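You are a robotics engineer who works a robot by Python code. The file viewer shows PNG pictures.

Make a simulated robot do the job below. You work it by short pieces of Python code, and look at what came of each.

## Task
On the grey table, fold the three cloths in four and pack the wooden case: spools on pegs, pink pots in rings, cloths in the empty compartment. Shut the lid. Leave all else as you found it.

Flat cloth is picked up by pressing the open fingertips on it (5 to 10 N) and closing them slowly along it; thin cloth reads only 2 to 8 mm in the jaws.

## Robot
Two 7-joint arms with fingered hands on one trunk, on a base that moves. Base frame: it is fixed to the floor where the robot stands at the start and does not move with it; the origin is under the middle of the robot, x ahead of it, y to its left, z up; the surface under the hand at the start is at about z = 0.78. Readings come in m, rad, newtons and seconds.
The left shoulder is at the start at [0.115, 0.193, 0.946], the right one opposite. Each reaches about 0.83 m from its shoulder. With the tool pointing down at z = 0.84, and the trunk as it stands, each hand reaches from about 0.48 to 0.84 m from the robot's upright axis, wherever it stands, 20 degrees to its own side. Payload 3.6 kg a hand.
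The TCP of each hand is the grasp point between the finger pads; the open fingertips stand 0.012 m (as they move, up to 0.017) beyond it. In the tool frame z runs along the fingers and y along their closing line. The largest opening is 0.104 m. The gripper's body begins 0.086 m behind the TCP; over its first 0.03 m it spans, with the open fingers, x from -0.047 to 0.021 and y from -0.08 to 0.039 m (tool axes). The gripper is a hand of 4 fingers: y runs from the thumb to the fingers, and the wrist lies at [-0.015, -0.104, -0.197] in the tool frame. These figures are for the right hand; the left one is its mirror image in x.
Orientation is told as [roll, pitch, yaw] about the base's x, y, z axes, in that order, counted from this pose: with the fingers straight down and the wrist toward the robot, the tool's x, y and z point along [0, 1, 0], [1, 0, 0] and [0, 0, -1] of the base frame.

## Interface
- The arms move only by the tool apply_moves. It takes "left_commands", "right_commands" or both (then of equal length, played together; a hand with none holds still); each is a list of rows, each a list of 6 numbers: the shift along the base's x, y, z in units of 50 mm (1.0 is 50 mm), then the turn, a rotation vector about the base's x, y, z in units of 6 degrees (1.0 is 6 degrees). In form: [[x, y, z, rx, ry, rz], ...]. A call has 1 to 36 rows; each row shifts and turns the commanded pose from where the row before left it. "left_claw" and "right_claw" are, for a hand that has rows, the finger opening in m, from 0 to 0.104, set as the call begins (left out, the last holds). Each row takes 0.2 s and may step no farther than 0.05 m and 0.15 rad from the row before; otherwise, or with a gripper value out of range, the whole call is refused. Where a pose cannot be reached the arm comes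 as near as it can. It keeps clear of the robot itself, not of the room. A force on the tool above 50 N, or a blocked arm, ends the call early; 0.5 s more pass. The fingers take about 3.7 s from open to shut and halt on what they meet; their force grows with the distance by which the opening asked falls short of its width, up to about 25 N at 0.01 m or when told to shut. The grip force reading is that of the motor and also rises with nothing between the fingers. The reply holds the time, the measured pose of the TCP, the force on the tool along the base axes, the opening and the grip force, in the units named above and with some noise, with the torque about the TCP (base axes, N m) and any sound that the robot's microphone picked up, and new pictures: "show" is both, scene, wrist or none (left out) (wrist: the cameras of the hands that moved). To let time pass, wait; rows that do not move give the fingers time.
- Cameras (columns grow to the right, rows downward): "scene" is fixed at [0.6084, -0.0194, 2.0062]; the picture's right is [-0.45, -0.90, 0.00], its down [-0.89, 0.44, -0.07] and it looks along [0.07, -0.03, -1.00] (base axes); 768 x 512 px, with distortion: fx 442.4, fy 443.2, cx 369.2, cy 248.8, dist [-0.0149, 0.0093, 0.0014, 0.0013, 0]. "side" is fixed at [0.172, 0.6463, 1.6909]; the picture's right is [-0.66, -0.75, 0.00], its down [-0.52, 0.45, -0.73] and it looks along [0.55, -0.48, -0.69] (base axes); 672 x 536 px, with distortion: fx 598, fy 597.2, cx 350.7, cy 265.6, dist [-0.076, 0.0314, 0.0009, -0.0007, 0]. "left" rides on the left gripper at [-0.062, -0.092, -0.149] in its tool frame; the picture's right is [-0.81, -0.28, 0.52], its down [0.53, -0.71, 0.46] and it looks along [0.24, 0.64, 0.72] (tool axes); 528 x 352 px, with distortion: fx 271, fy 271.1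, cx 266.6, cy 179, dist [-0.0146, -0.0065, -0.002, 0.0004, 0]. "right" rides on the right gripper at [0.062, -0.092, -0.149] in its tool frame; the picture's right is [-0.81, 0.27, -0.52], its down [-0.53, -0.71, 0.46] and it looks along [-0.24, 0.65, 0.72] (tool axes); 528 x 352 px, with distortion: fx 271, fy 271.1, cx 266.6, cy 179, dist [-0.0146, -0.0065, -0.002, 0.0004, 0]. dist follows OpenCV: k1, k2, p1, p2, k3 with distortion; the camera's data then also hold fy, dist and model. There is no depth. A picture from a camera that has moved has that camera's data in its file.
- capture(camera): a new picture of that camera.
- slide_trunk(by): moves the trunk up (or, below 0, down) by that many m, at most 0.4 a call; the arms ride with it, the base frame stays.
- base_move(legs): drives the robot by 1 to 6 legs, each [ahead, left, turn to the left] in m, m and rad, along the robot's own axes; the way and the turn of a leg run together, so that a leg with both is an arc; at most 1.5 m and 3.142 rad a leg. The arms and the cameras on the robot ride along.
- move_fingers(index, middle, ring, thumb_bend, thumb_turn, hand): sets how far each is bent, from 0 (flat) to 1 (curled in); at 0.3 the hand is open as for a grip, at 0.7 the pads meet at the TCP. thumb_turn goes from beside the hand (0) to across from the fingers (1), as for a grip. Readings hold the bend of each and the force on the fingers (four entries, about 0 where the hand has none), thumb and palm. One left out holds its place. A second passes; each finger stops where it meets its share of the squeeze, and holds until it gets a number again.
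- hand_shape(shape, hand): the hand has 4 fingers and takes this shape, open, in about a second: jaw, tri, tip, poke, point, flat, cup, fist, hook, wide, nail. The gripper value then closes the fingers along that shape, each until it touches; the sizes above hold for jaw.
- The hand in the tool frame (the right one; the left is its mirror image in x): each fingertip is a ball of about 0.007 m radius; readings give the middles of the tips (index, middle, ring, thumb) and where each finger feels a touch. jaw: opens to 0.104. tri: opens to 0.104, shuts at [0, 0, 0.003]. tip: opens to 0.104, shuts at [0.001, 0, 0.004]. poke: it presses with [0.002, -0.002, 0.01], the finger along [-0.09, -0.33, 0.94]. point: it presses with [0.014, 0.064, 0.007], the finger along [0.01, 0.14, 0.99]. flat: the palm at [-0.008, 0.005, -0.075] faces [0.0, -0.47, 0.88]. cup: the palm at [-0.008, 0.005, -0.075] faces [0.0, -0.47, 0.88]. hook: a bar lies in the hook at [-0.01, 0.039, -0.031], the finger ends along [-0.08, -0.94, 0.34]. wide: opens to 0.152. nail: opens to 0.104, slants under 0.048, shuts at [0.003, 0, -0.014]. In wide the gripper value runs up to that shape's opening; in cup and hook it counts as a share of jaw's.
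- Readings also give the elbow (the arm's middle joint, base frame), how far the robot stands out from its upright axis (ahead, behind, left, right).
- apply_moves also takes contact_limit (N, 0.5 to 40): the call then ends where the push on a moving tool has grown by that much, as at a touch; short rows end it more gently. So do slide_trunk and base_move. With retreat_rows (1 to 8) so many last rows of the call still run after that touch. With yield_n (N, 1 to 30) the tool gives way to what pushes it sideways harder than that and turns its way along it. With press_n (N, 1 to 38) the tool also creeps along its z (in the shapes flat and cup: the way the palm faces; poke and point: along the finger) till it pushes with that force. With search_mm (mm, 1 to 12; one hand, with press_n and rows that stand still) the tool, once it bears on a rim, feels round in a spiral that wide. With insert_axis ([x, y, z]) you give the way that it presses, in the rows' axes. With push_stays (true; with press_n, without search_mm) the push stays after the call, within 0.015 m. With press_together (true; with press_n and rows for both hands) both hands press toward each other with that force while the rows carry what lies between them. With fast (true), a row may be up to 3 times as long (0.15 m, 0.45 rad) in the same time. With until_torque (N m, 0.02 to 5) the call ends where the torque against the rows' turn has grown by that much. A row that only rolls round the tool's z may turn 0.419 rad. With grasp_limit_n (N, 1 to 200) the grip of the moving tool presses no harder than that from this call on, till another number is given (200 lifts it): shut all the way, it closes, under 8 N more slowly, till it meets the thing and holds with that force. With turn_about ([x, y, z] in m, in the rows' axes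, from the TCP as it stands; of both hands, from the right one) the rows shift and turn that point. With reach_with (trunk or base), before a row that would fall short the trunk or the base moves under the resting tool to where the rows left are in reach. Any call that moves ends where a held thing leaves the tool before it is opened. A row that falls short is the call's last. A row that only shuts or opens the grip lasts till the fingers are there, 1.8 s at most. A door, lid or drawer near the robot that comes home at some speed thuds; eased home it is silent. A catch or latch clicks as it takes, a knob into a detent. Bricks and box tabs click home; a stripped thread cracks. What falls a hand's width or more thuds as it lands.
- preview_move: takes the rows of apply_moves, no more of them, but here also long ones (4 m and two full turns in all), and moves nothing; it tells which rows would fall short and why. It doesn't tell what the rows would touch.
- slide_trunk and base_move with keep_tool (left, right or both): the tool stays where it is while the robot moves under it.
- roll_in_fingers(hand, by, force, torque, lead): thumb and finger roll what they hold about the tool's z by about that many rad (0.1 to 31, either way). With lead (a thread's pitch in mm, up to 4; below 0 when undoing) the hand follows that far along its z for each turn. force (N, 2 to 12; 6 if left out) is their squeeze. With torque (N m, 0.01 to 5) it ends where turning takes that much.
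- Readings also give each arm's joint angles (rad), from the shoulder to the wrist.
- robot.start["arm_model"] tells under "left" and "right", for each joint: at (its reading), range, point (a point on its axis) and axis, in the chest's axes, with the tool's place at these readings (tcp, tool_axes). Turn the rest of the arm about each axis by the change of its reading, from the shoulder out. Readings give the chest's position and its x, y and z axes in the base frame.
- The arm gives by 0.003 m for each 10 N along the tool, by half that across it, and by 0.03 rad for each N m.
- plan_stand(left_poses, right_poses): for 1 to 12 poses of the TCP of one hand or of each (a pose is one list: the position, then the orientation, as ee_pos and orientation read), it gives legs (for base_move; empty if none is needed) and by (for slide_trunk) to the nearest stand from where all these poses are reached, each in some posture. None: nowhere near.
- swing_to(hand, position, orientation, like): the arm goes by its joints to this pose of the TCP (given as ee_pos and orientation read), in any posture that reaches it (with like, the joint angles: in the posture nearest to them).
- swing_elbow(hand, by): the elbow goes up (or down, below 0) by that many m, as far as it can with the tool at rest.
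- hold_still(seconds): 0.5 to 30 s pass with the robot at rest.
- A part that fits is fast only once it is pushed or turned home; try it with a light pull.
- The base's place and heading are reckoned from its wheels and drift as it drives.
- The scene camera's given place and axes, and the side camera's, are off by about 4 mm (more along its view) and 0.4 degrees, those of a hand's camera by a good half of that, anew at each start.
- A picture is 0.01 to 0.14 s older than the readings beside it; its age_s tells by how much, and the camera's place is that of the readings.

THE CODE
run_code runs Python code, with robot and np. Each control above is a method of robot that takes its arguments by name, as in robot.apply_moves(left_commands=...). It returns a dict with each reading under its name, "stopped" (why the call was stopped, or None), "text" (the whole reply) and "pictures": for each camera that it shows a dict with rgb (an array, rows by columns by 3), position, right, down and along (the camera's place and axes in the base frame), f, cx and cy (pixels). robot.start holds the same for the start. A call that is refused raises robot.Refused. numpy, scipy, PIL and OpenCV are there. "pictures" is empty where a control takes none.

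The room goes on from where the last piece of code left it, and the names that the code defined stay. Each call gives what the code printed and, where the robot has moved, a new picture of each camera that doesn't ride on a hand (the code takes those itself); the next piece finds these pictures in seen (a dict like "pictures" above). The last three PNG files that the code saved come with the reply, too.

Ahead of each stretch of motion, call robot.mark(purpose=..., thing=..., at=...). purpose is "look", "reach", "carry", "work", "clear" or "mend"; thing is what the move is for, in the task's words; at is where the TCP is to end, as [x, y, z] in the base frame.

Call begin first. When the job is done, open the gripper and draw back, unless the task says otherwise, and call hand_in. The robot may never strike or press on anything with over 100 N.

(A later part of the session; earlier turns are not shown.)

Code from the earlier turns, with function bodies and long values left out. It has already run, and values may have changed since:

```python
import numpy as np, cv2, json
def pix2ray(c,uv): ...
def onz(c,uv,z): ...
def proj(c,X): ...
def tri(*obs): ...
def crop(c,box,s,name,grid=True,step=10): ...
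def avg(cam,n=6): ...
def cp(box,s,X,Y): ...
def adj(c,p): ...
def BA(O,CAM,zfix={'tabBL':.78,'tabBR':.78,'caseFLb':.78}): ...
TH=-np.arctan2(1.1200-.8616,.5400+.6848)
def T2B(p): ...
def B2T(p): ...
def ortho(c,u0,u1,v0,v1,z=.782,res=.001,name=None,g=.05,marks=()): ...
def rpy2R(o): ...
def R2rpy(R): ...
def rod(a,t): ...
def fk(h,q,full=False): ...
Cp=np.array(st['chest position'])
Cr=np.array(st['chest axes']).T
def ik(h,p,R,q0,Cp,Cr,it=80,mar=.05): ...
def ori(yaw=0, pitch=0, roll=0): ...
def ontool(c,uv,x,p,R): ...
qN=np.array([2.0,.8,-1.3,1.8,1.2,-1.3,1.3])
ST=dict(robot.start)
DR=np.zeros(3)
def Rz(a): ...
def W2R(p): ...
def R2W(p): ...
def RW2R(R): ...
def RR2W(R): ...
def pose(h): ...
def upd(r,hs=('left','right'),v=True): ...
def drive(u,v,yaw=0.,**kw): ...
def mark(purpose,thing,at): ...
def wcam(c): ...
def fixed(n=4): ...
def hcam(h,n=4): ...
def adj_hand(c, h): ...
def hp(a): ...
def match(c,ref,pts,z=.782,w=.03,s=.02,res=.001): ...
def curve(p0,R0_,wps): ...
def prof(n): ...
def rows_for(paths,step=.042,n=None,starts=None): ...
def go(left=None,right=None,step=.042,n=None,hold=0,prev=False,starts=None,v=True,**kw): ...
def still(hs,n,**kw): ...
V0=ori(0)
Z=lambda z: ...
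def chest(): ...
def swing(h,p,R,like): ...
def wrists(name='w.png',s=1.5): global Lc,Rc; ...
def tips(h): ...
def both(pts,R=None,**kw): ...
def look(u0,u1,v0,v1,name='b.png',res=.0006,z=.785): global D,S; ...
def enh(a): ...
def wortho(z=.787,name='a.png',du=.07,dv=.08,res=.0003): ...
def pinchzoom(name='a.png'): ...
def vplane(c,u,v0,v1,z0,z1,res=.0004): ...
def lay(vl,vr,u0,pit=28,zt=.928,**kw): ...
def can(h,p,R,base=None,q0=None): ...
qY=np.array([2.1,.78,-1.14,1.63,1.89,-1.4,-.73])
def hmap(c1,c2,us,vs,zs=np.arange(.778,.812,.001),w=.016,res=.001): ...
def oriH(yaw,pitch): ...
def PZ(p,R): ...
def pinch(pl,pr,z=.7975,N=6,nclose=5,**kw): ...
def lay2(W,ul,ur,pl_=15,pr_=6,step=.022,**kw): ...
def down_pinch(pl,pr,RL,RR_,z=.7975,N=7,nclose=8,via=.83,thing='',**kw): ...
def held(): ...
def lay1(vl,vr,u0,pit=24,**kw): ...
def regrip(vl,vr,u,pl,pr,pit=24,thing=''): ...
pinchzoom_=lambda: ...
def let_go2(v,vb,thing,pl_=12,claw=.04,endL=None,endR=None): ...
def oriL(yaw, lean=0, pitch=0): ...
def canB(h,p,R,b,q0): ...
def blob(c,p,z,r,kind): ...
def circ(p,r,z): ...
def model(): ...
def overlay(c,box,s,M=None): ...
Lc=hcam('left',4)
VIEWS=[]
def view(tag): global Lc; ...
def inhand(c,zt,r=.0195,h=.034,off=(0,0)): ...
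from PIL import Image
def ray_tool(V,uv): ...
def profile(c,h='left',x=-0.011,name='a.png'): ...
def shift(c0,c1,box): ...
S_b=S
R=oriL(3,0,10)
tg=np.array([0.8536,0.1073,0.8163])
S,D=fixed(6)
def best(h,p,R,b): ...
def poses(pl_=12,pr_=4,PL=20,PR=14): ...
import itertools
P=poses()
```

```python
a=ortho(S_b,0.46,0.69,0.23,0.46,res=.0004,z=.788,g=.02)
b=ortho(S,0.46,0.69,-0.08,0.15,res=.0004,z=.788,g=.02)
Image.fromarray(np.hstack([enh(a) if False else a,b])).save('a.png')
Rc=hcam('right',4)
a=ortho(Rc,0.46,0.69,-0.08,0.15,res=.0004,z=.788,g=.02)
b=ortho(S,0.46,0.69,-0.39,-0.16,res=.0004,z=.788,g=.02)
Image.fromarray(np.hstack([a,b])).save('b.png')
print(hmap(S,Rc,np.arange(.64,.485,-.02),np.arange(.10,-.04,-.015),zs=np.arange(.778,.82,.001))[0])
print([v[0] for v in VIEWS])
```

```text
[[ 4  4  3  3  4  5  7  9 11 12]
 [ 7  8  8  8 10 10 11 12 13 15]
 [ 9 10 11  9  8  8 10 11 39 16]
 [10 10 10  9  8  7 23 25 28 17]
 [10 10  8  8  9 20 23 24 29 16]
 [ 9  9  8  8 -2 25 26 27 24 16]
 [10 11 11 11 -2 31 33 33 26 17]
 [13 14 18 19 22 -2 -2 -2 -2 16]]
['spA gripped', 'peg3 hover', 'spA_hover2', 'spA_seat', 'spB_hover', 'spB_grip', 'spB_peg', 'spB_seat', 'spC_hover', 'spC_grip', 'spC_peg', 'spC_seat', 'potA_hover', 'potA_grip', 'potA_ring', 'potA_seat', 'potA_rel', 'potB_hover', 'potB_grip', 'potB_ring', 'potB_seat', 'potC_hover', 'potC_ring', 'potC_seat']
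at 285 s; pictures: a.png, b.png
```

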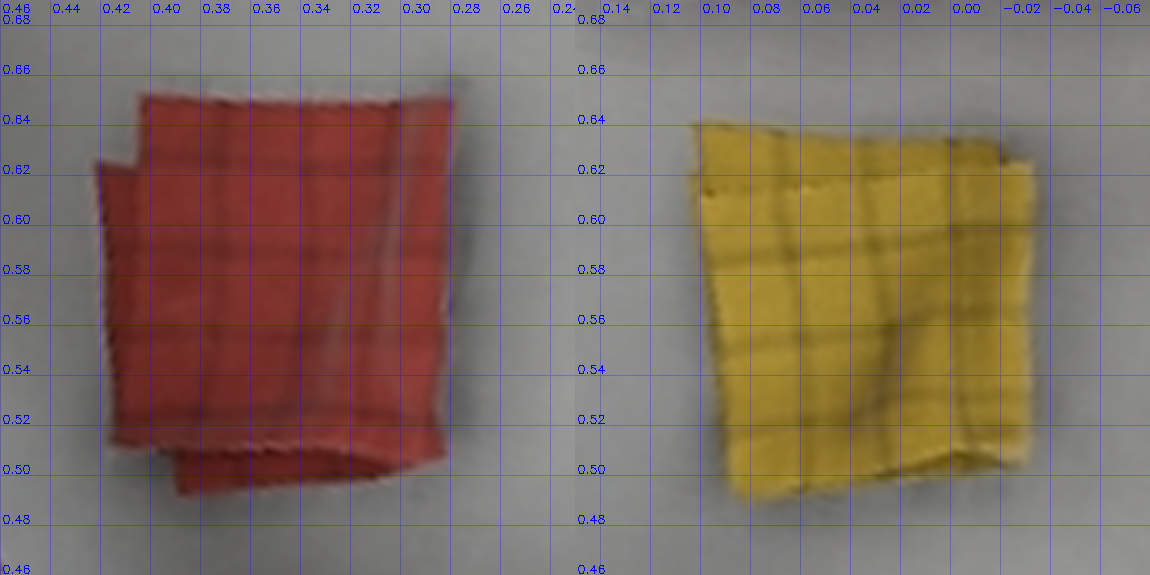

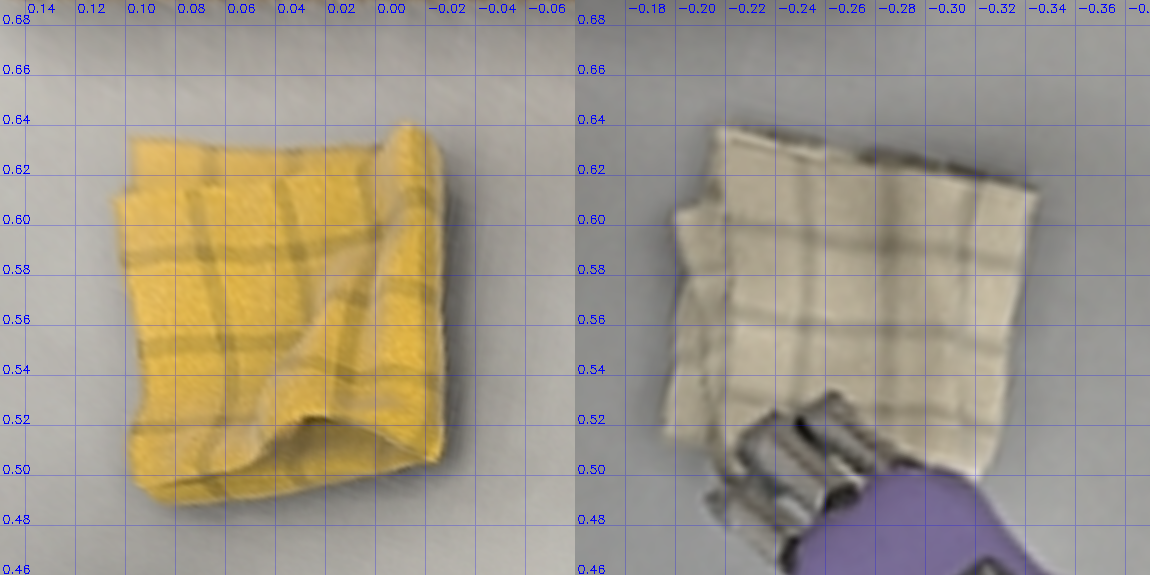

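```python
def base_now():
    x,y,h=ST['robot x, y, heading'];b=R2W([x,y,0]);return np.array([b[0],b[1],np.degrees(h-TH-DR[2])])
def pre(p,R,b):
    b0=base_now();M=Rz(np.radians(b0[2]-b[2]))
    return (M@(np.array(p,float)-[b[0],b[1],0])+[b0[0],b0[1],0],M@R)
bR=(0.155,0.0,12)
RL=ori(-90,12);RR_=ori(90,4)
plR=np.array([.537,.290,0]);prR=np.array([.622,.284,0])
hl=pre(plR+Z(.885),RL,bR);hr=pre(prR+Z(.885),RR_,bR);print(base_now(),hl[0],hr[0])
p,_=pose('left');R2=oriL(3,0,12)
pr0,Rr0=pose('right')
WL=[(np.array([p[0]-.001,p[1],0.865]),R2),(np.array([0.80,0.15,0.915]),oriL(-20,0,10)),(np.array([0.68,0.26,0.91]),ori(-85,8)),hl]
WR=[(np.array([0.60,-0.02,0.94]),ori(47,0)),(hr[0]+[-.005,-.06,.015],hr[1]),hr]
go(left=WL,right=WR,prev=True);
rows=rows_for({'left':WL,'right':WR})
n=len(rows['left_commands'])
fl,_=curve(*pose('left'),WL);fr,_=curve(*pose('right'),WR)
a,ra=fl(prof(n));b,_=fr(prof(n));print(np.c_[a,np.degrees([R2rpy(x)[2] for x in ra.as_matrix()]),b].round(3))
```

```text
[  0.16499739   0.24039889 -22.40699708] [0.64403404 0.26380591 0.885     ] [0.71077241 0.21082488 0.885     ]
21 every row is in reach
left fingertips at the last pose, as now bent (base frame): [[0.655, 0.116, 0.878], [0.667, 0.105, 0.882], [0.686, 0.121, 0.954], [0.694, 0.143, 0.881]]
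right fingertips at the last pose, as now bent (base frame): [[0.752, 0.089, 0.881], [0.764, 0.076, 0.882], [0.775, 0.064, 0.887], [0.705, 0.035, 0.882]]
[[   0.854    0.108    0.817    2.803    0.474   -0.206    0.95 ]
 [   0.854    0.108    0.836    2.868    0.48    -0.197    0.95 ]
 [   0.853    0.108    0.868    2.048    0.493   -0.179    0.95 ]
 [   0.841    0.116    0.89    -4.977    0.507   -0.158    0.949]
 [   0.822    0.132    0.907  -11.986    0.522   -0.137    0.948]
 [   0.802    0.148    0.915  -18.981    0.536   -0.116    0.947]
 [   0.787    0.161    0.915  -26.087    0.551   -0.095    0.946]
 [   0.773    0.176    0.915  -33.187    0.565   -0.074    0.944]
 [   0.758    0.191    0.914  -40.26     0.579   -0.052    0.943]
 [   0.744    0.206    0.914  -47.301    0.593   -0.031    0.941]
 [   0.73     0.221    0.914  -54.31     0.607   -0.01     0.939]
 [   0.717    0.234    0.913  -61.288    0.622    0.011    0.936]
 [   0.705    0.246    0.912  -68.238    0.638    0.03     0.932]
 [   0.693    0.254    0.911  -75.165    0.653    0.05     0.927]
 [   0.684    0.259    0.91   -82.075    0.668    0.07     0.922]
 [   0.675    0.261    0.909  -89.037    0.682    0.091    0.916]
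 [   0.668    0.262    0.906  -96.044    0.694    0.113    0.91 ]
 [   0.661    0.263    0.902 -103.051    0.703    0.136    0.904]
 [   0.654    0.263    0.897 -110.056    0.707    0.16     0.898]
 [   0.649    0.264    0.891 -117.058    0.71     0.185    0.892]
 [   0.645    0.264    0.887 -121.958    0.711    0.202    0.887]
 [   0.644    0.264    0.885 -124.407    0.711    0.211    0.885]]
at 285 s; pictures: scene, side
```

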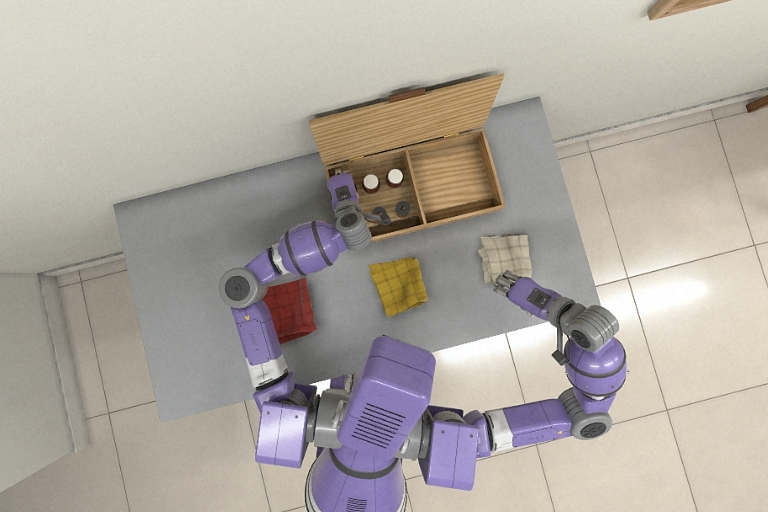

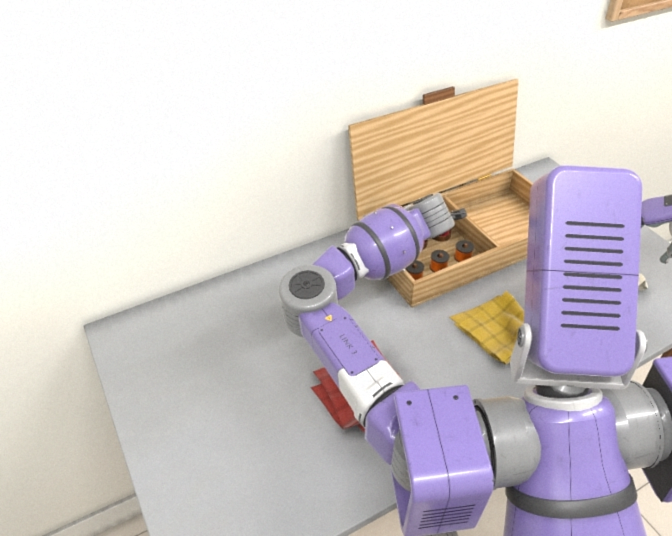

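```python
mark('clear','pink pot',[p[0],p[1],.90])
go(left=[(p+[0,0,.002],R2)],n=3,left_claw=0.047)
mark('reach','cloth',prR+Z(.7975))
r=go(left=WL,right=WR,right_claw=.046,grasp_limit_n=200)
if r['stopped'] is None:
    upd(robot.hand_shape(shape='jaw',hand='left'),('left',))
    drive(*bR)
    wrists()
    S,D=fixed(3)
```

```text
t 286.4 stopped None
  left [0.8533 0.1079 0.8187] [  0.  -12.    3.1] F [-0.1  0.1 -0.5] w 0.0445 g 0.0 ff [0.0, 0.0, 0.1, 0.0, 0.1, 0.0] q [ 2.34  0.56 -1.52  1.66  0.77 -1.61  1.5 ]
  extra {"left joints allow a turn about the tool's z of": [2.443, -1.571]}
t 291.2 stopped None
  left [0.6445 0.2631 0.8846] [  12.2   -0.2 -124.4] F [-0.4  0.1 -0.6] w 0.0464 g 0.1 ff [0.0, 0.0, 0.1, 0.0, 0.0, 0.0] q [ 2.3   1.28 -1.12  2.06  2.22 -1.43 -0.96]
  right [0.7109 0.2108 0.8847] [-3.9  0.1 55.6] F [-0.1  0.4 -0.3] w 0.0445 g 0.1 ff [0.0, 0.1, 0.1, 0.1, 0.1, 0.1] q [ 2.35  0.07 -1.21  1.47  1.51 -1.3   0.04]
  extra {"left joints allow a turn about the tool's z of": [1.745, -1.222], "right joints allow a turn about the tool's z of": [1.396, -1.047]}
t 292.1 stopped None
  left [0.6446 0.2631 0.8846] [  12.2   -0.2 -124.3] F [-0.5  0.1 -0.6] w 0.0936 g 0.1 ff [0.0, 0.1, 0.0, 0.1, 0.1, 0.1] q [ 2.3   1.28 -1.12  2.06  2.21 -1.43 -0.96]
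t 295.3 stopped None
  left [0.5377 0.2847 0.8846] [ 12.2  -0.2 -90. ] F [-0.4  0.1 -0.8] w 0.095 g 0.1 ff [0.1, 0.1, 0.1, 0.0, 0.0, 0.1] q [ 2.3   1.28 -1.12  2.06  2.21 -1.43 -0.96]
  right [0.6218 0.2785 0.8847] [-3.9  0.1 89.9] F [-0.4  0.3 -0.1] w 0.0445 g 0.1 ff [0.0, 0.1, 0.1, 0.0, 0.0, 0.1] q [ 2.35  0.07 -1.21  1.48  1.51 -1.3   0.04]
base [0.1586 0.0025 0.    ] 11.86
at 300 s; pictures: scene, side, w.png
```

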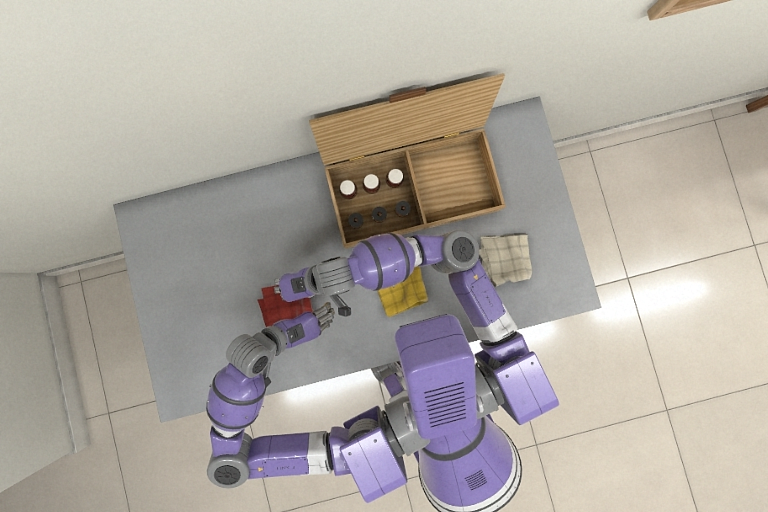

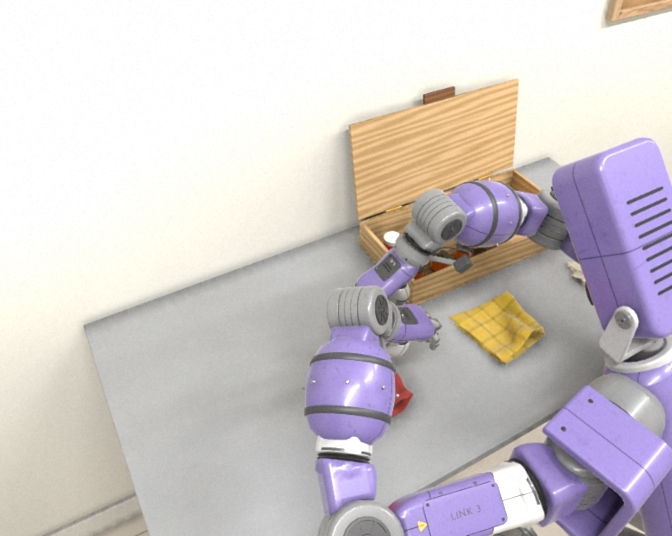

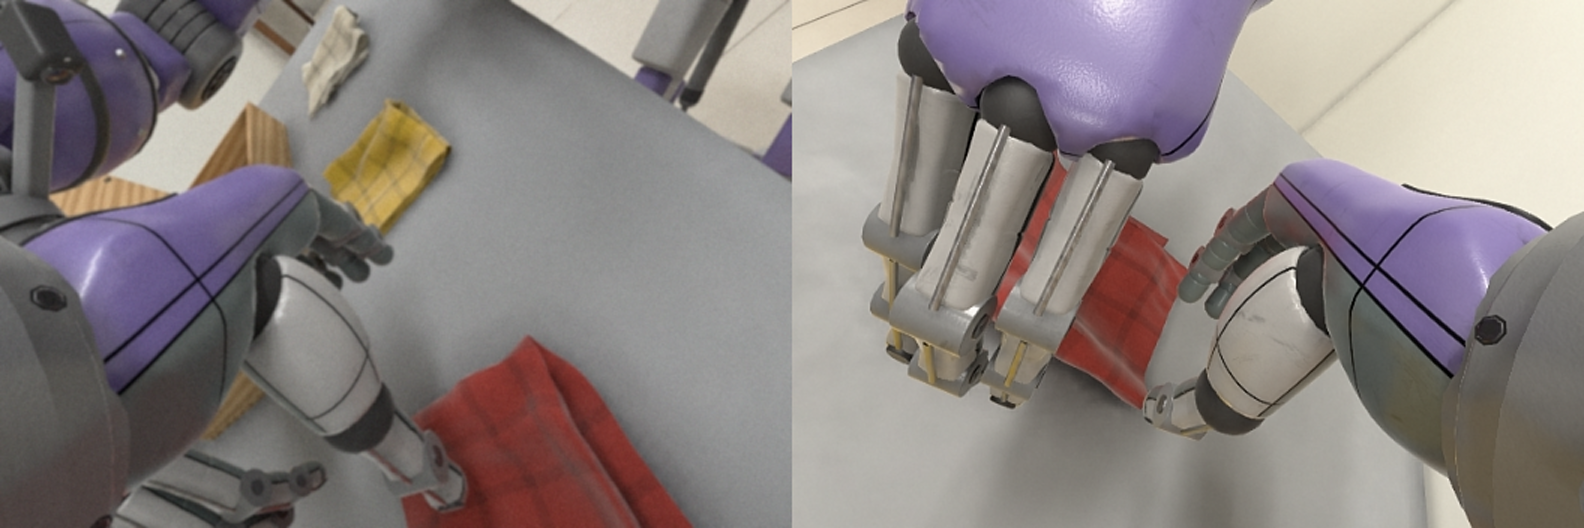

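```python
a=ortho(Lc,0.46,0.69,0.23,0.46,res=.0004,z=.79,g=.02);b=ortho(Rc,0.46,0.69,0.23,0.46,res=.0004,z=.79,g=.02);c=ortho(S_b,0.46,0.69,0.23,0.46,res=.0004,z=.79,g=.02)
Image.fromarray(np.hstack([a,b,c])).save('a.png')
a=ortho(Lc,0.46,0.69,-0.08,0.15,res=.0004,z=.785,g=.02);c=ortho(S_b,0.46,0.69,-0.08,0.15,res=.0004,z=.785,g=.02)
Image.fromarray(np.hstack([a,c])).save('b.png')
print(match(Lc,S_b,[(0.495,0.39,.784),(0.51,0.30,.795),(0.55,0.35,.792),(0.50,0.08,.79),(0.56,0.07,.788)],w=.02).round(4))
print(match(Rc,S_b,[(0.645,0.39,.788),(0.63,0.35,.79),(0.625,0.41,.786)],w=.015).round(4))
```

```text
[[ 0.495   0.39   -0.02    0.016   0.1984]
 [ 0.51    0.3     0.0042 -0.0107  0.6824]
 [ 0.55    0.35    0.02    0.02    0.371 ]
 [ 0.5     0.08   -0.0061 -0.0072  0.5734]
 [ 0.56    0.07   -0.0003 -0.002   0.6326]]
[[ 0.645   0.39    0.0136  0.0005  0.5233]
 [ 0.63    0.35   -0.0024 -0.0002  0.8318]
 [ 0.625   0.41   -0.003  -0.0011  0.7659]]
at 300 s; pictures: a.png, b.png
```

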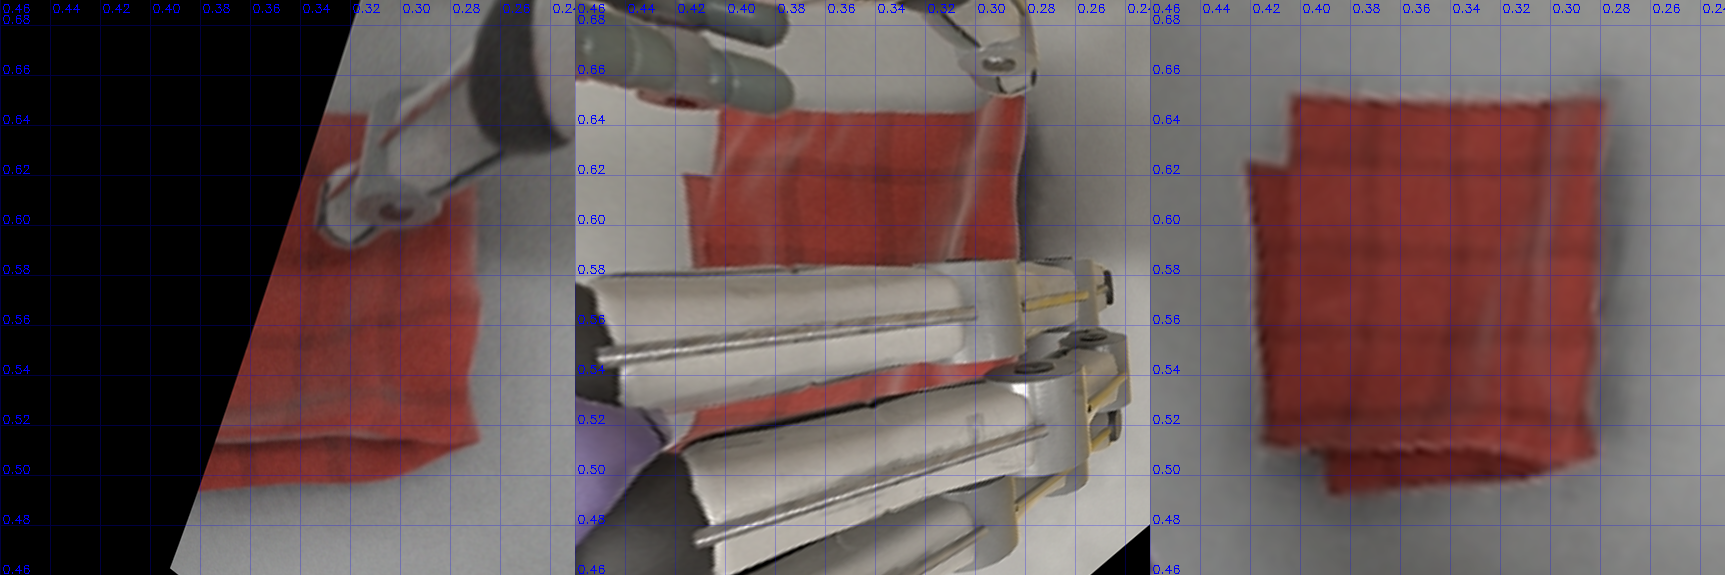

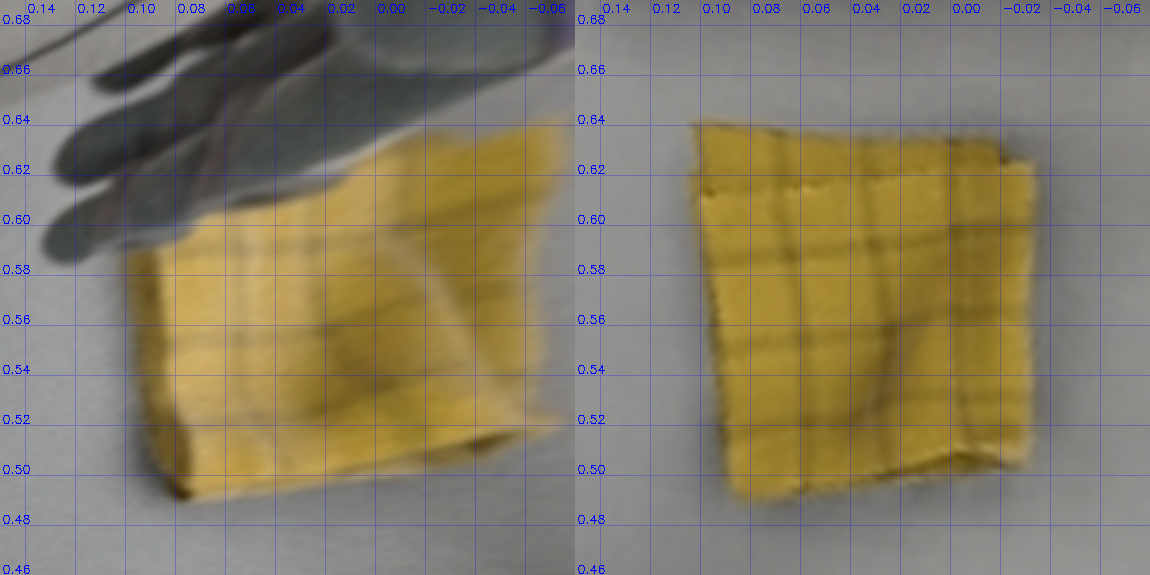

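```python
DR[:2]+=[-0.003,-0.001]
plR=np.array([.537,.290,0]);prR=np.array([.622,.285,0])
mark('reach','cloth',prR+Z(.7975))
r=go(left=[(plR+Z(.84),RL),plR+Z(.7995)],right=[(prR+Z(.84),RR_),prR+Z(.7995)],n=10,left_claw=.046,right_claw=.046)
wrists();pinchzoom()
```

```text
t 303.4 stopped None
  left [0.5369 0.2894 0.7995] [ 12.2  -0.2 -90. ] F [-0.6  0.2 -0.7] w 0.0454 g 0.0 ff [0.0, 0.0, 0.1, 0.1, 0.0, 0.1] q [ 2.09  1.37 -1.18  2.15  2.1  -1.25 -1.1 ]
  right [0.6218 0.2848 0.7996] [-3.9  0.  89.9] F [-0.5  0.5 -0.2] w 0.0445 g 0.1 ff [0.0, 0.0, 0.1, 0.1, 0.0, 0.0] q [ 2.2   0.09 -1.3   1.56  1.37 -1.19  0.07]
  extra {"left joints allow a turn about the tool's z of": [1.571, -0.873], "right joints allow a turn about the tool's z of": [1.396, -1.222]}
at 303 s; pictures: scene, side, w.png, a.png
```

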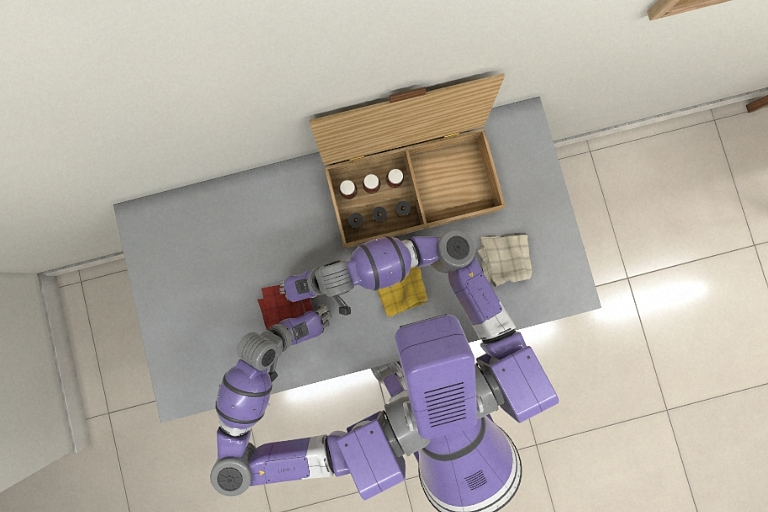

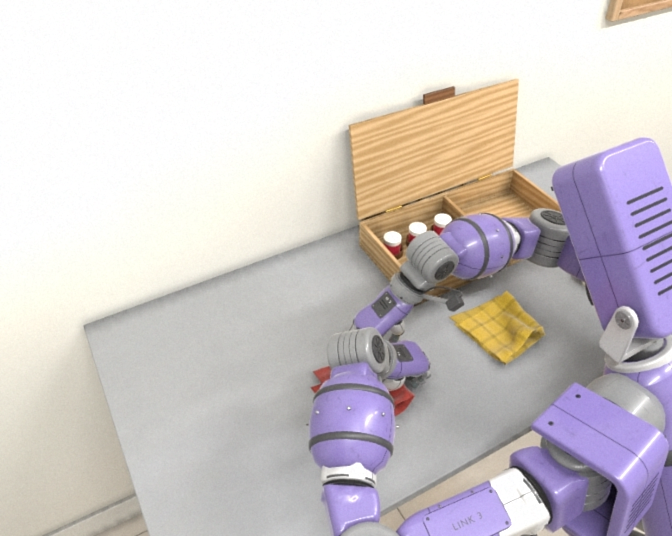

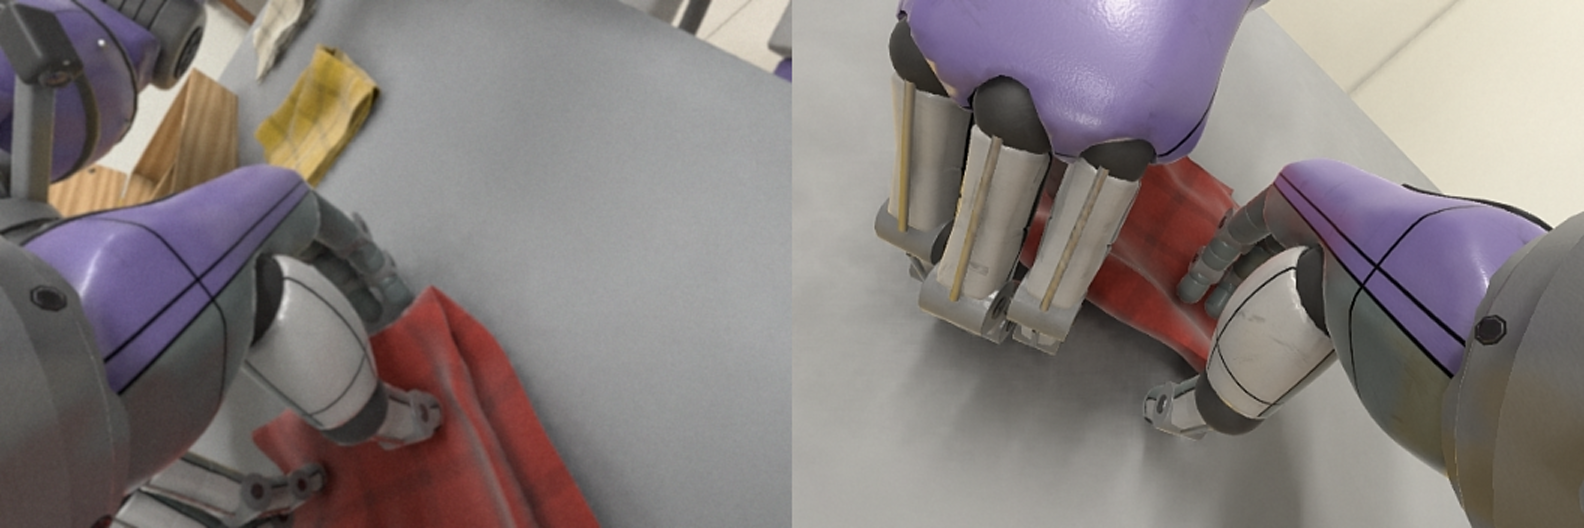

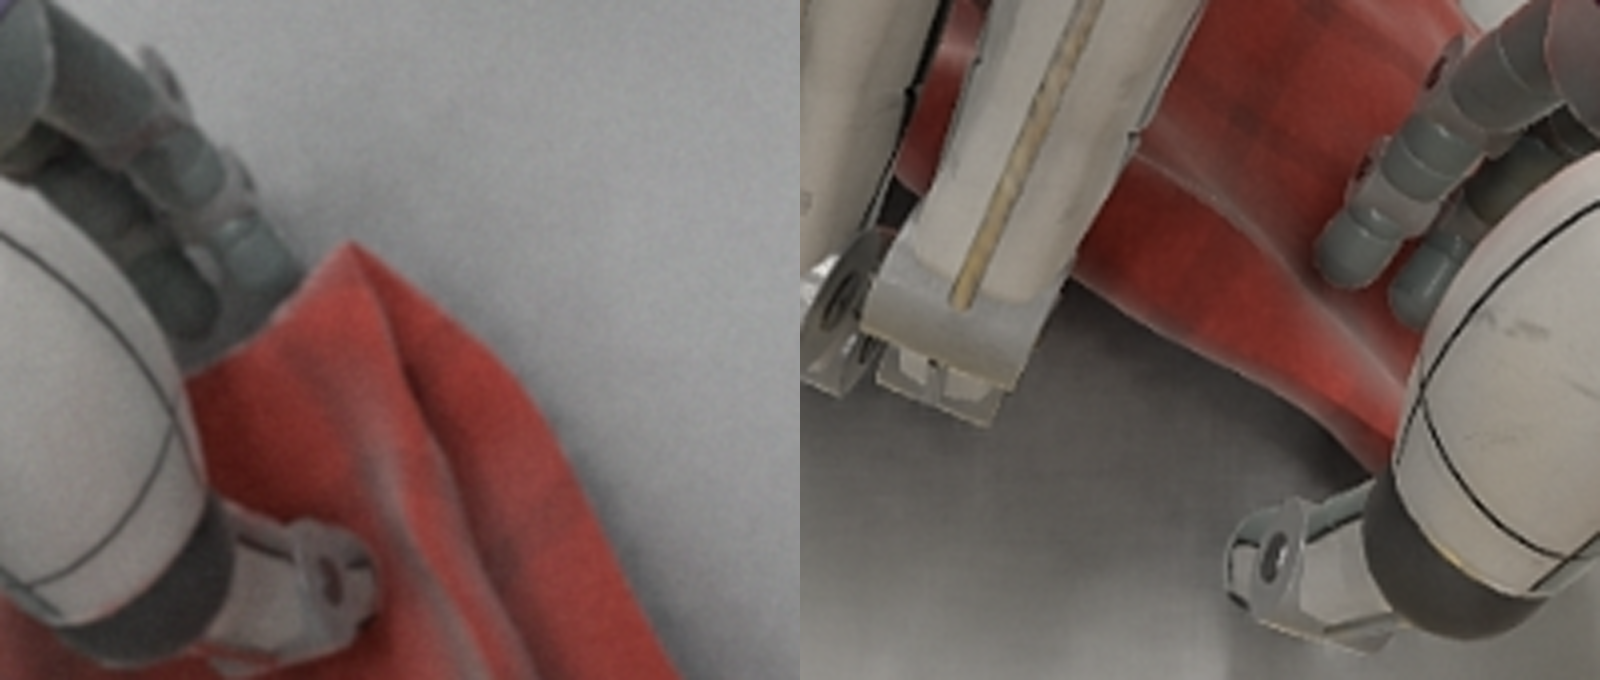

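```python
mark('work','cloth',prR+Z(.793))
still(('left','right'),5,press_n=7)
still(('left','right'),8,press_n=7,left_claw=0.,right_claw=0.)
wrists();pinchzoom()
```

```text
t 304.5 stopped None
  left [0.5381 0.2892 0.7936] [ 12.2  -0.2 -90. ] F [-2.   0.3  7.5] w 0.0457 g 0.0 ff [4.5, 0.1, 0.0, 0.1, 0.0, 0.0] q [ 2.07  1.37 -1.19  2.15  2.09 -1.23 -1.11]
  right [0.6219 0.2851 0.7946] [-3.9 -0.5 90. ] F [-1.2  0.5  6.9] w 0.0445 g 0.0 ff [0.1, 0.0, 0.1, 0.1, 0.0, 0.1] q [ 2.18  0.09 -1.31  1.56  1.36 -1.18  0.06]
  extra {'left_mean force': [-0.8, 0.3, 2.22], 'left_touch': [[-0.0103, 0.0309, 0.012], None, None, None], 'right_mean force': [-0.85, 0.64, 3.19], "left joints allow a turn about the tool's z of": [1.571, -0.873], "right joints allow a turn about the tool's z of": [1.396, -1.222]}
t 308.5 stopped None
  left [0.5396 0.289  0.7941] [ 12.2  -0.2 -90. ] F [ 1.7 -1.   7.7] w 0.0 g 25.3 ff [3.9, 0.0, 0.1, 0.0, 0.0, 0.0] q [ 2.08  1.36 -1.19  2.14  2.09 -1.24 -1.11]
  right [0.6218 0.2855 0.7957] [-3.9 -0.3 89.9] F [-1.9  1.   6.8] w 0.0 g 25.1 ff [0.1, 0.1, 0.0, 0.0, 0.1, 0.0] q [ 2.19  0.09 -1.31  1.56  1.36 -1.18  0.06]
  extra {'left_mean force': [1.36, -1.32, 7.67], 'left_touch': [[-0.0108, 0.0059, 0.0121], None, None, None], 'right_mean force': [-1.19, 1.2, 7.29], "left joints allow a turn about the tool's z of": [1.571, -0.873], "right joints allow a turn about the tool's z of": [1.396, -1.222]}
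at 309 s; pictures: scene, side, w.png, a.png
```

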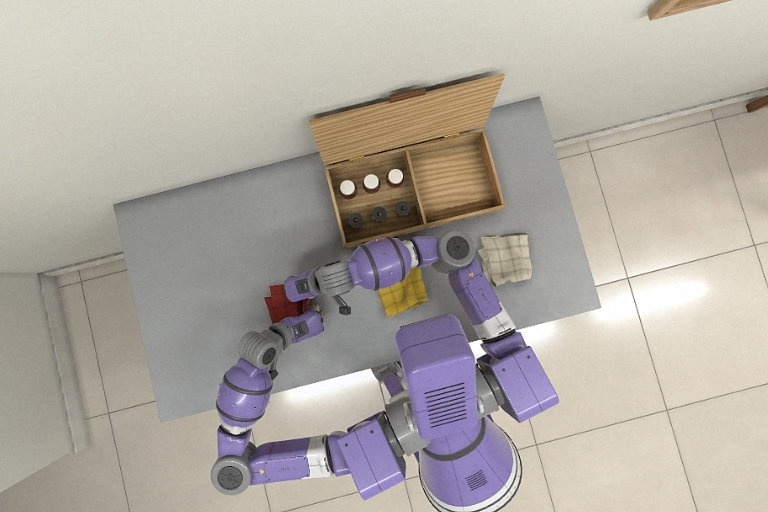

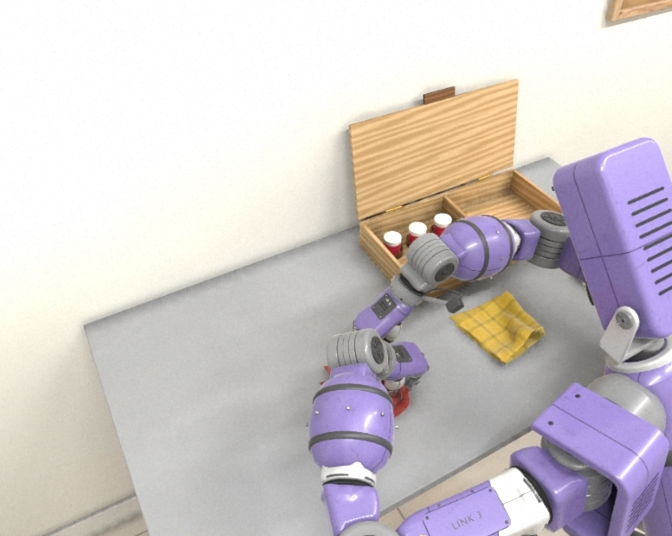

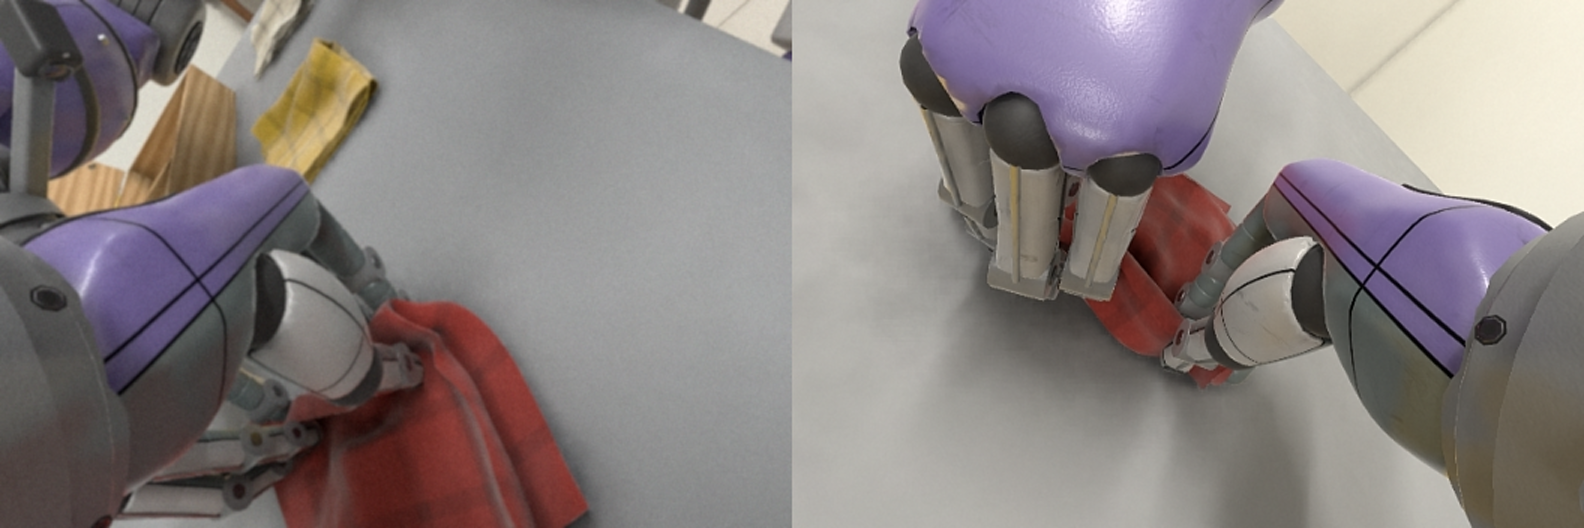

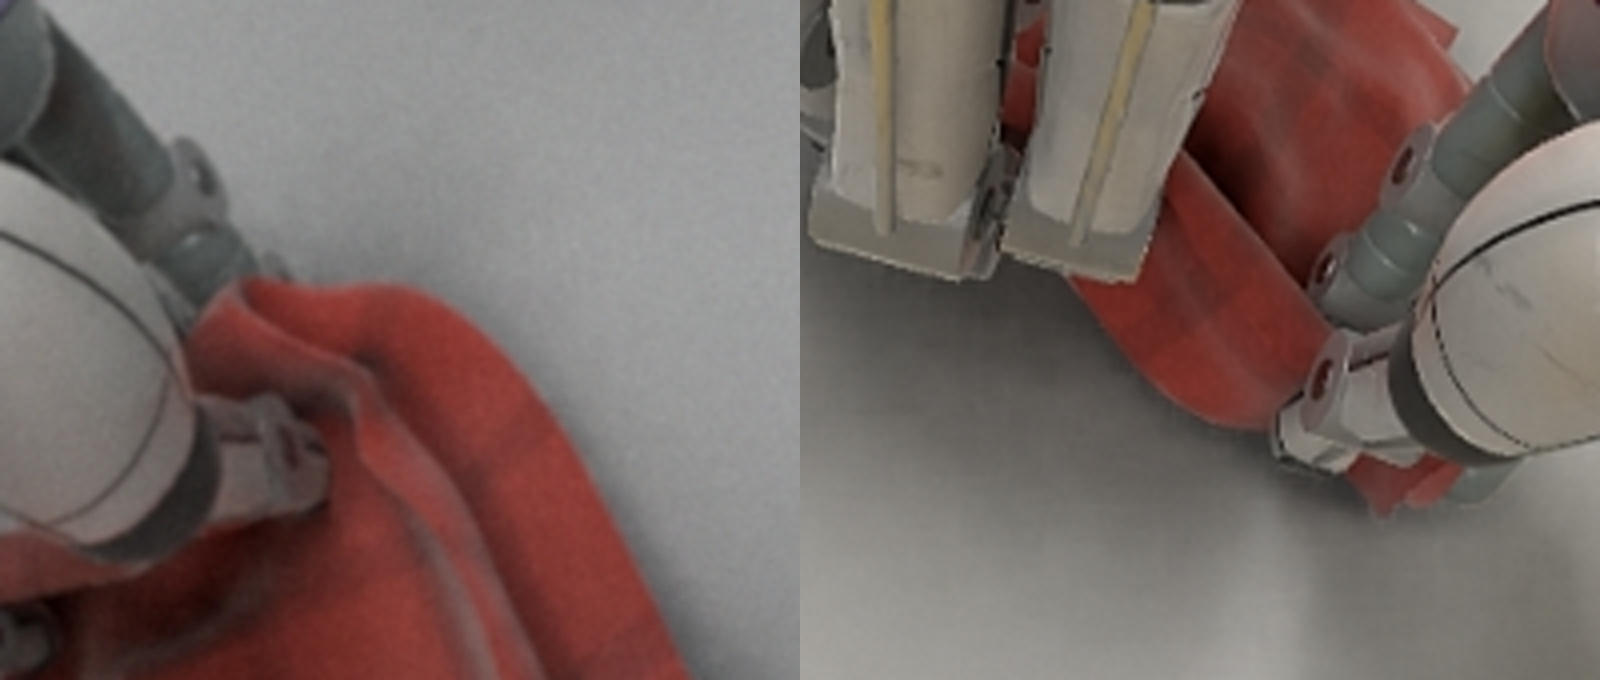

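```python
print({k:v for k,v in ST.items() if 'stand' in k or 'out' in k or 'elbow' in k or 'chest' in k})
for b in [(0.165,-.16,12),(0.165,-.18,12),(0.165,-.19,12),(0.165,-.17,6)]:
  for PL,PR in [(12,4),(15,8),(18,11),(20,14)]:
    s=''
    for k,(v,z,ro) in dict(hi=(-.10,.985,5),mid=(-.11,.91,15),end=(-.205,.835,28)).items():
        el,ql=best('left',[.772,v,z],ori(-90,PL,ro),b);er,qr=best('right',[.856,v,z],ori(90,PR,ro),b)
        s+=' %s %3d/%3d (e%.1f %.1f, s%.2f)'%(k,el*1000,er*1000,ql[3],qr[3],ql[1])
    print(b,PL,PR,s)
  for k in('yel','bei'):
    pl,A_,pr,B_=P[k];el,ql=best('left',pl,A_,b);er,qr=best('right',pr,B_,b);print('   ',k,round(el*1000),round(er*1000),ql.round(2))
```

```text
{'left_elbow': [0.35, 0.459, 0.938], 'right_elbow': [0.571, -0.225, 0.923], 'stands out': [0.56, 0.3, 0.56, 0.26], 'chest position': [0.2428, -0.0336, 0.9589], 'chest axes': [[0.7576, 0.0004, -0.6528], [-0.0002, 1.0, 0.0004], [0.6528, -0.0002, 0.7576]], "left joints allow a turn about the tool's z of": [1.571, -0.873], "right joints allow a turn about the tool's z of": [1.396, -1.222]}
(0.165, -0.16, 12) 12 4  hi   0/  0 (e0.9 0.5, s0.08) mid   0/  0 (e1.0 1.0, s0.06) end   0/  0 (e0.8 1.1, s-0.30)
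(0.165, -0.16, 12) 15 8  hi   0/  0 (e1.0 0.7, s0.12) mid   0/  0 (e1.1 1.1, s0.10) end   0/  0 (e0.9 1.2, s-0.27)
(0.165, -0.16, 12) 18 11  hi   0/  0 (e1.1 0.8, s0.15) mid   0/  0 (e1.2 1.2, s0.13) end   0/  0 (e0.9 1.3, s-0.23)
(0.165, -0.16, 12) 20 14  hi   0/  0 (e1.1 0.9, s0.17) mid   0/  0 (e1.2 1.2, s0.15) end   0/  0 (e1.0 1.3, s-0.21)
    yel 4 0 [ 2.03  0.97 -1.09  2.41  1.74 -1.19 -0.43]
    bei 0 0 [ 2.28 -0.1  -1.41  1.99  1.25 -1.16  0.29]
(0.165, -0.18, 12) 12 4  hi   0/  0 (e0.9 0.4, s0.12) mid   0/  0 (e1.1 0.9, s0.11) end   0/  0 (e0.8 1.1, s-0.23)
(0.165, -0.18, 12) 15 8  hi   0/  0 (e1.0 0.7, s0.16) mid   0/  0 (e1.1 1.1, s0.14) end   0/  0 (e0.9 1.2, s-0.20)
(0.165, -0.18, 12) 18 11  hi   0/  0 (e1.1 0.8, s0.19) mid   0/  0 (e1.2 1.1, s0.17) end   0/  0 (e1.0 1.3, s-0.16)
(0.165, -0.18, 12) 20 14  hi   0/  0 (e1.1 0.9, s0.21) mid   0/  0 (e1.3 1.2, s0.19) end   0/  0 (e1.1 1.3, s-0.14)
    yel 2 0 [ 2.02  1.04 -1.08  2.41  1.79 -1.18 -0.51]
    bei 0 0 [ 2.27 -0.03 -1.4   2.05  1.26 -1.16  0.29]
(0.165, -0.19, 12) 12 4  hi   0/  0 (e0.9 0.4, s0.14) mid   0/  0 (e1.1 0.9, s0.14) end   0/  0 (e0.9 1.1, s-0.20)
(0.165, -0.19, 12) 15 8  hi   0/  0 (e1.0 0.6, s0.18) mid   0/  0 (e1.2 1.0, s0.17) end   0/  0 (e1.0 1.2, s-0.16)
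(0.165, -0.19, 12) 18 11  hi   0/  0 (e1.1 0.8, s0.21) mid   0/  0 (e1.2 1.1, s0.20) end   0/  0 (e1.1 1.3, s-0.13)
(0.165, -0.19, 12) 20 14  hi   0/  0 (e1.1 0.9, s0.23) mid   0/  0 (e1.3 1.2, s0.22) end   0/  0 (e1.1 1.3, s-0.11)
    yel 0 0 [ 2.01  1.08 -1.07  2.41  1.82 -1.18 -0.55]
    bei 0 0 [ 2.27 -0.   -1.4   2.08  1.26 -1.16  0.28]
(0.165, -0.17, 6) 12 4  hi   0/ 11 (e1.1 0.4, s0.29) mid   0/  0 (e1.2 0.8, s0.27) end   0/  0 (e1.0 1.0, s-0.07)
(0.165, -0.17, 6) 15 8  hi   0/  0 (e1.1 0.2, s0.32) mid   0/  0 (e1.3 0.9, s0.30) end   0/  0 (e1.1 1.1, s-0.04)
(0.165, -0.17, 6) 18 11  hi   0/  0 (e1.2 0.6, s0.34) mid   0/  0 (e1.3 1.0, s0.32) end   0/  0 (e1.2 1.2, s-0.01)
(0.165, -0.17, 6) 20 14  hi   0/  0 (e1.3 0.7, s0.36) mid   0/  0 (e1.4 1.1, s0.34) end   0/  0 (e1.2 1.2, s0.00)
    yel 19 0 [ 1.95  1.15 -0.99  2.41  1.84 -1.2  -0.52]
    bei 0 0 [ 2.27  0.05 -1.4   2.11  1.23 -1.19  0.37]
at 309 s; pictures: none, as the robot has not moved
```

```python
mark('carry','cloth',[.856,-.205,.835])
ul,ur=.539,.6225
go(left=[([ul,.293,.83],RL)],right=[([ur,.289,.83],RR_)],step=.02)
if held():
    go(left=[([ul,.315,.89],ori(-90,13)),([ul+.02,.315,.965],ori(-90,15))],right=[([ur,.311,.89],ori(90,6)),([ur+.02,.311,.965],ori(90,8))],step=.025)
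wrists()
S,D=fixed(3)
crop(D,(300,280,460,440),5,'a.png');
```

```text
t 309.4 stopped None
  left [0.5389 0.2934 0.8261] [ 11.9  -0.1 -90.1] F [ 2.2 -0.9 -1.1] w 0.0 g 25.3 ff [0.1, 0.0, 0.1, 0.0, 0.0, 0.0] q [ 2.13  1.35 -1.13  2.11  2.14 -1.32 -1.07]
  right [0.6228 0.2886 0.8269] [-3.8  0.  89.9] F [-2.7  1.8  0.1] w 0.0 g 25.3 ff [0.1, 0.1, 0.0, 0.0, 0.0, 0.0] q [ 2.24  0.06 -1.26  1.52  1.4  -1.23  0.06]
  extra {"left joints allow a turn about the tool's z of": [1.571, -1.047], "right joints allow a turn about the tool's z of": [1.396, -1.047]}
t 311.5 stopped None
  left [0.5587 0.3145 0.9659] [ 14.7   0.3 -90.2] F [ 1.7 -0.9 -1.4] w 0.0 g 25.1 ff [0.0, 0.0, 0.0, 0.0, 0.0, 0.0] q [ 2.42  1.15 -1.    1.81  2.25 -1.66 -0.95]
  right [0.6419 0.3115 0.9656] [-8.3  0.1 90.1] F [-2.5  1.5  0.1] w 0.0 g 24.8 ff [0.0, 0.0, 0.1, 0.1, 0.0, 0.0] q [ 2.68 -0.05 -1.38  1.15  1.8  -1.22 -0.13]
  extra {"left joints allow a turn about the tool's z of": [1.047, -2.443], "right joints allow a turn about the tool's z of": [1.047, -0.698]}
at 312 s; pictures: scene, side, w.png, a.png
```

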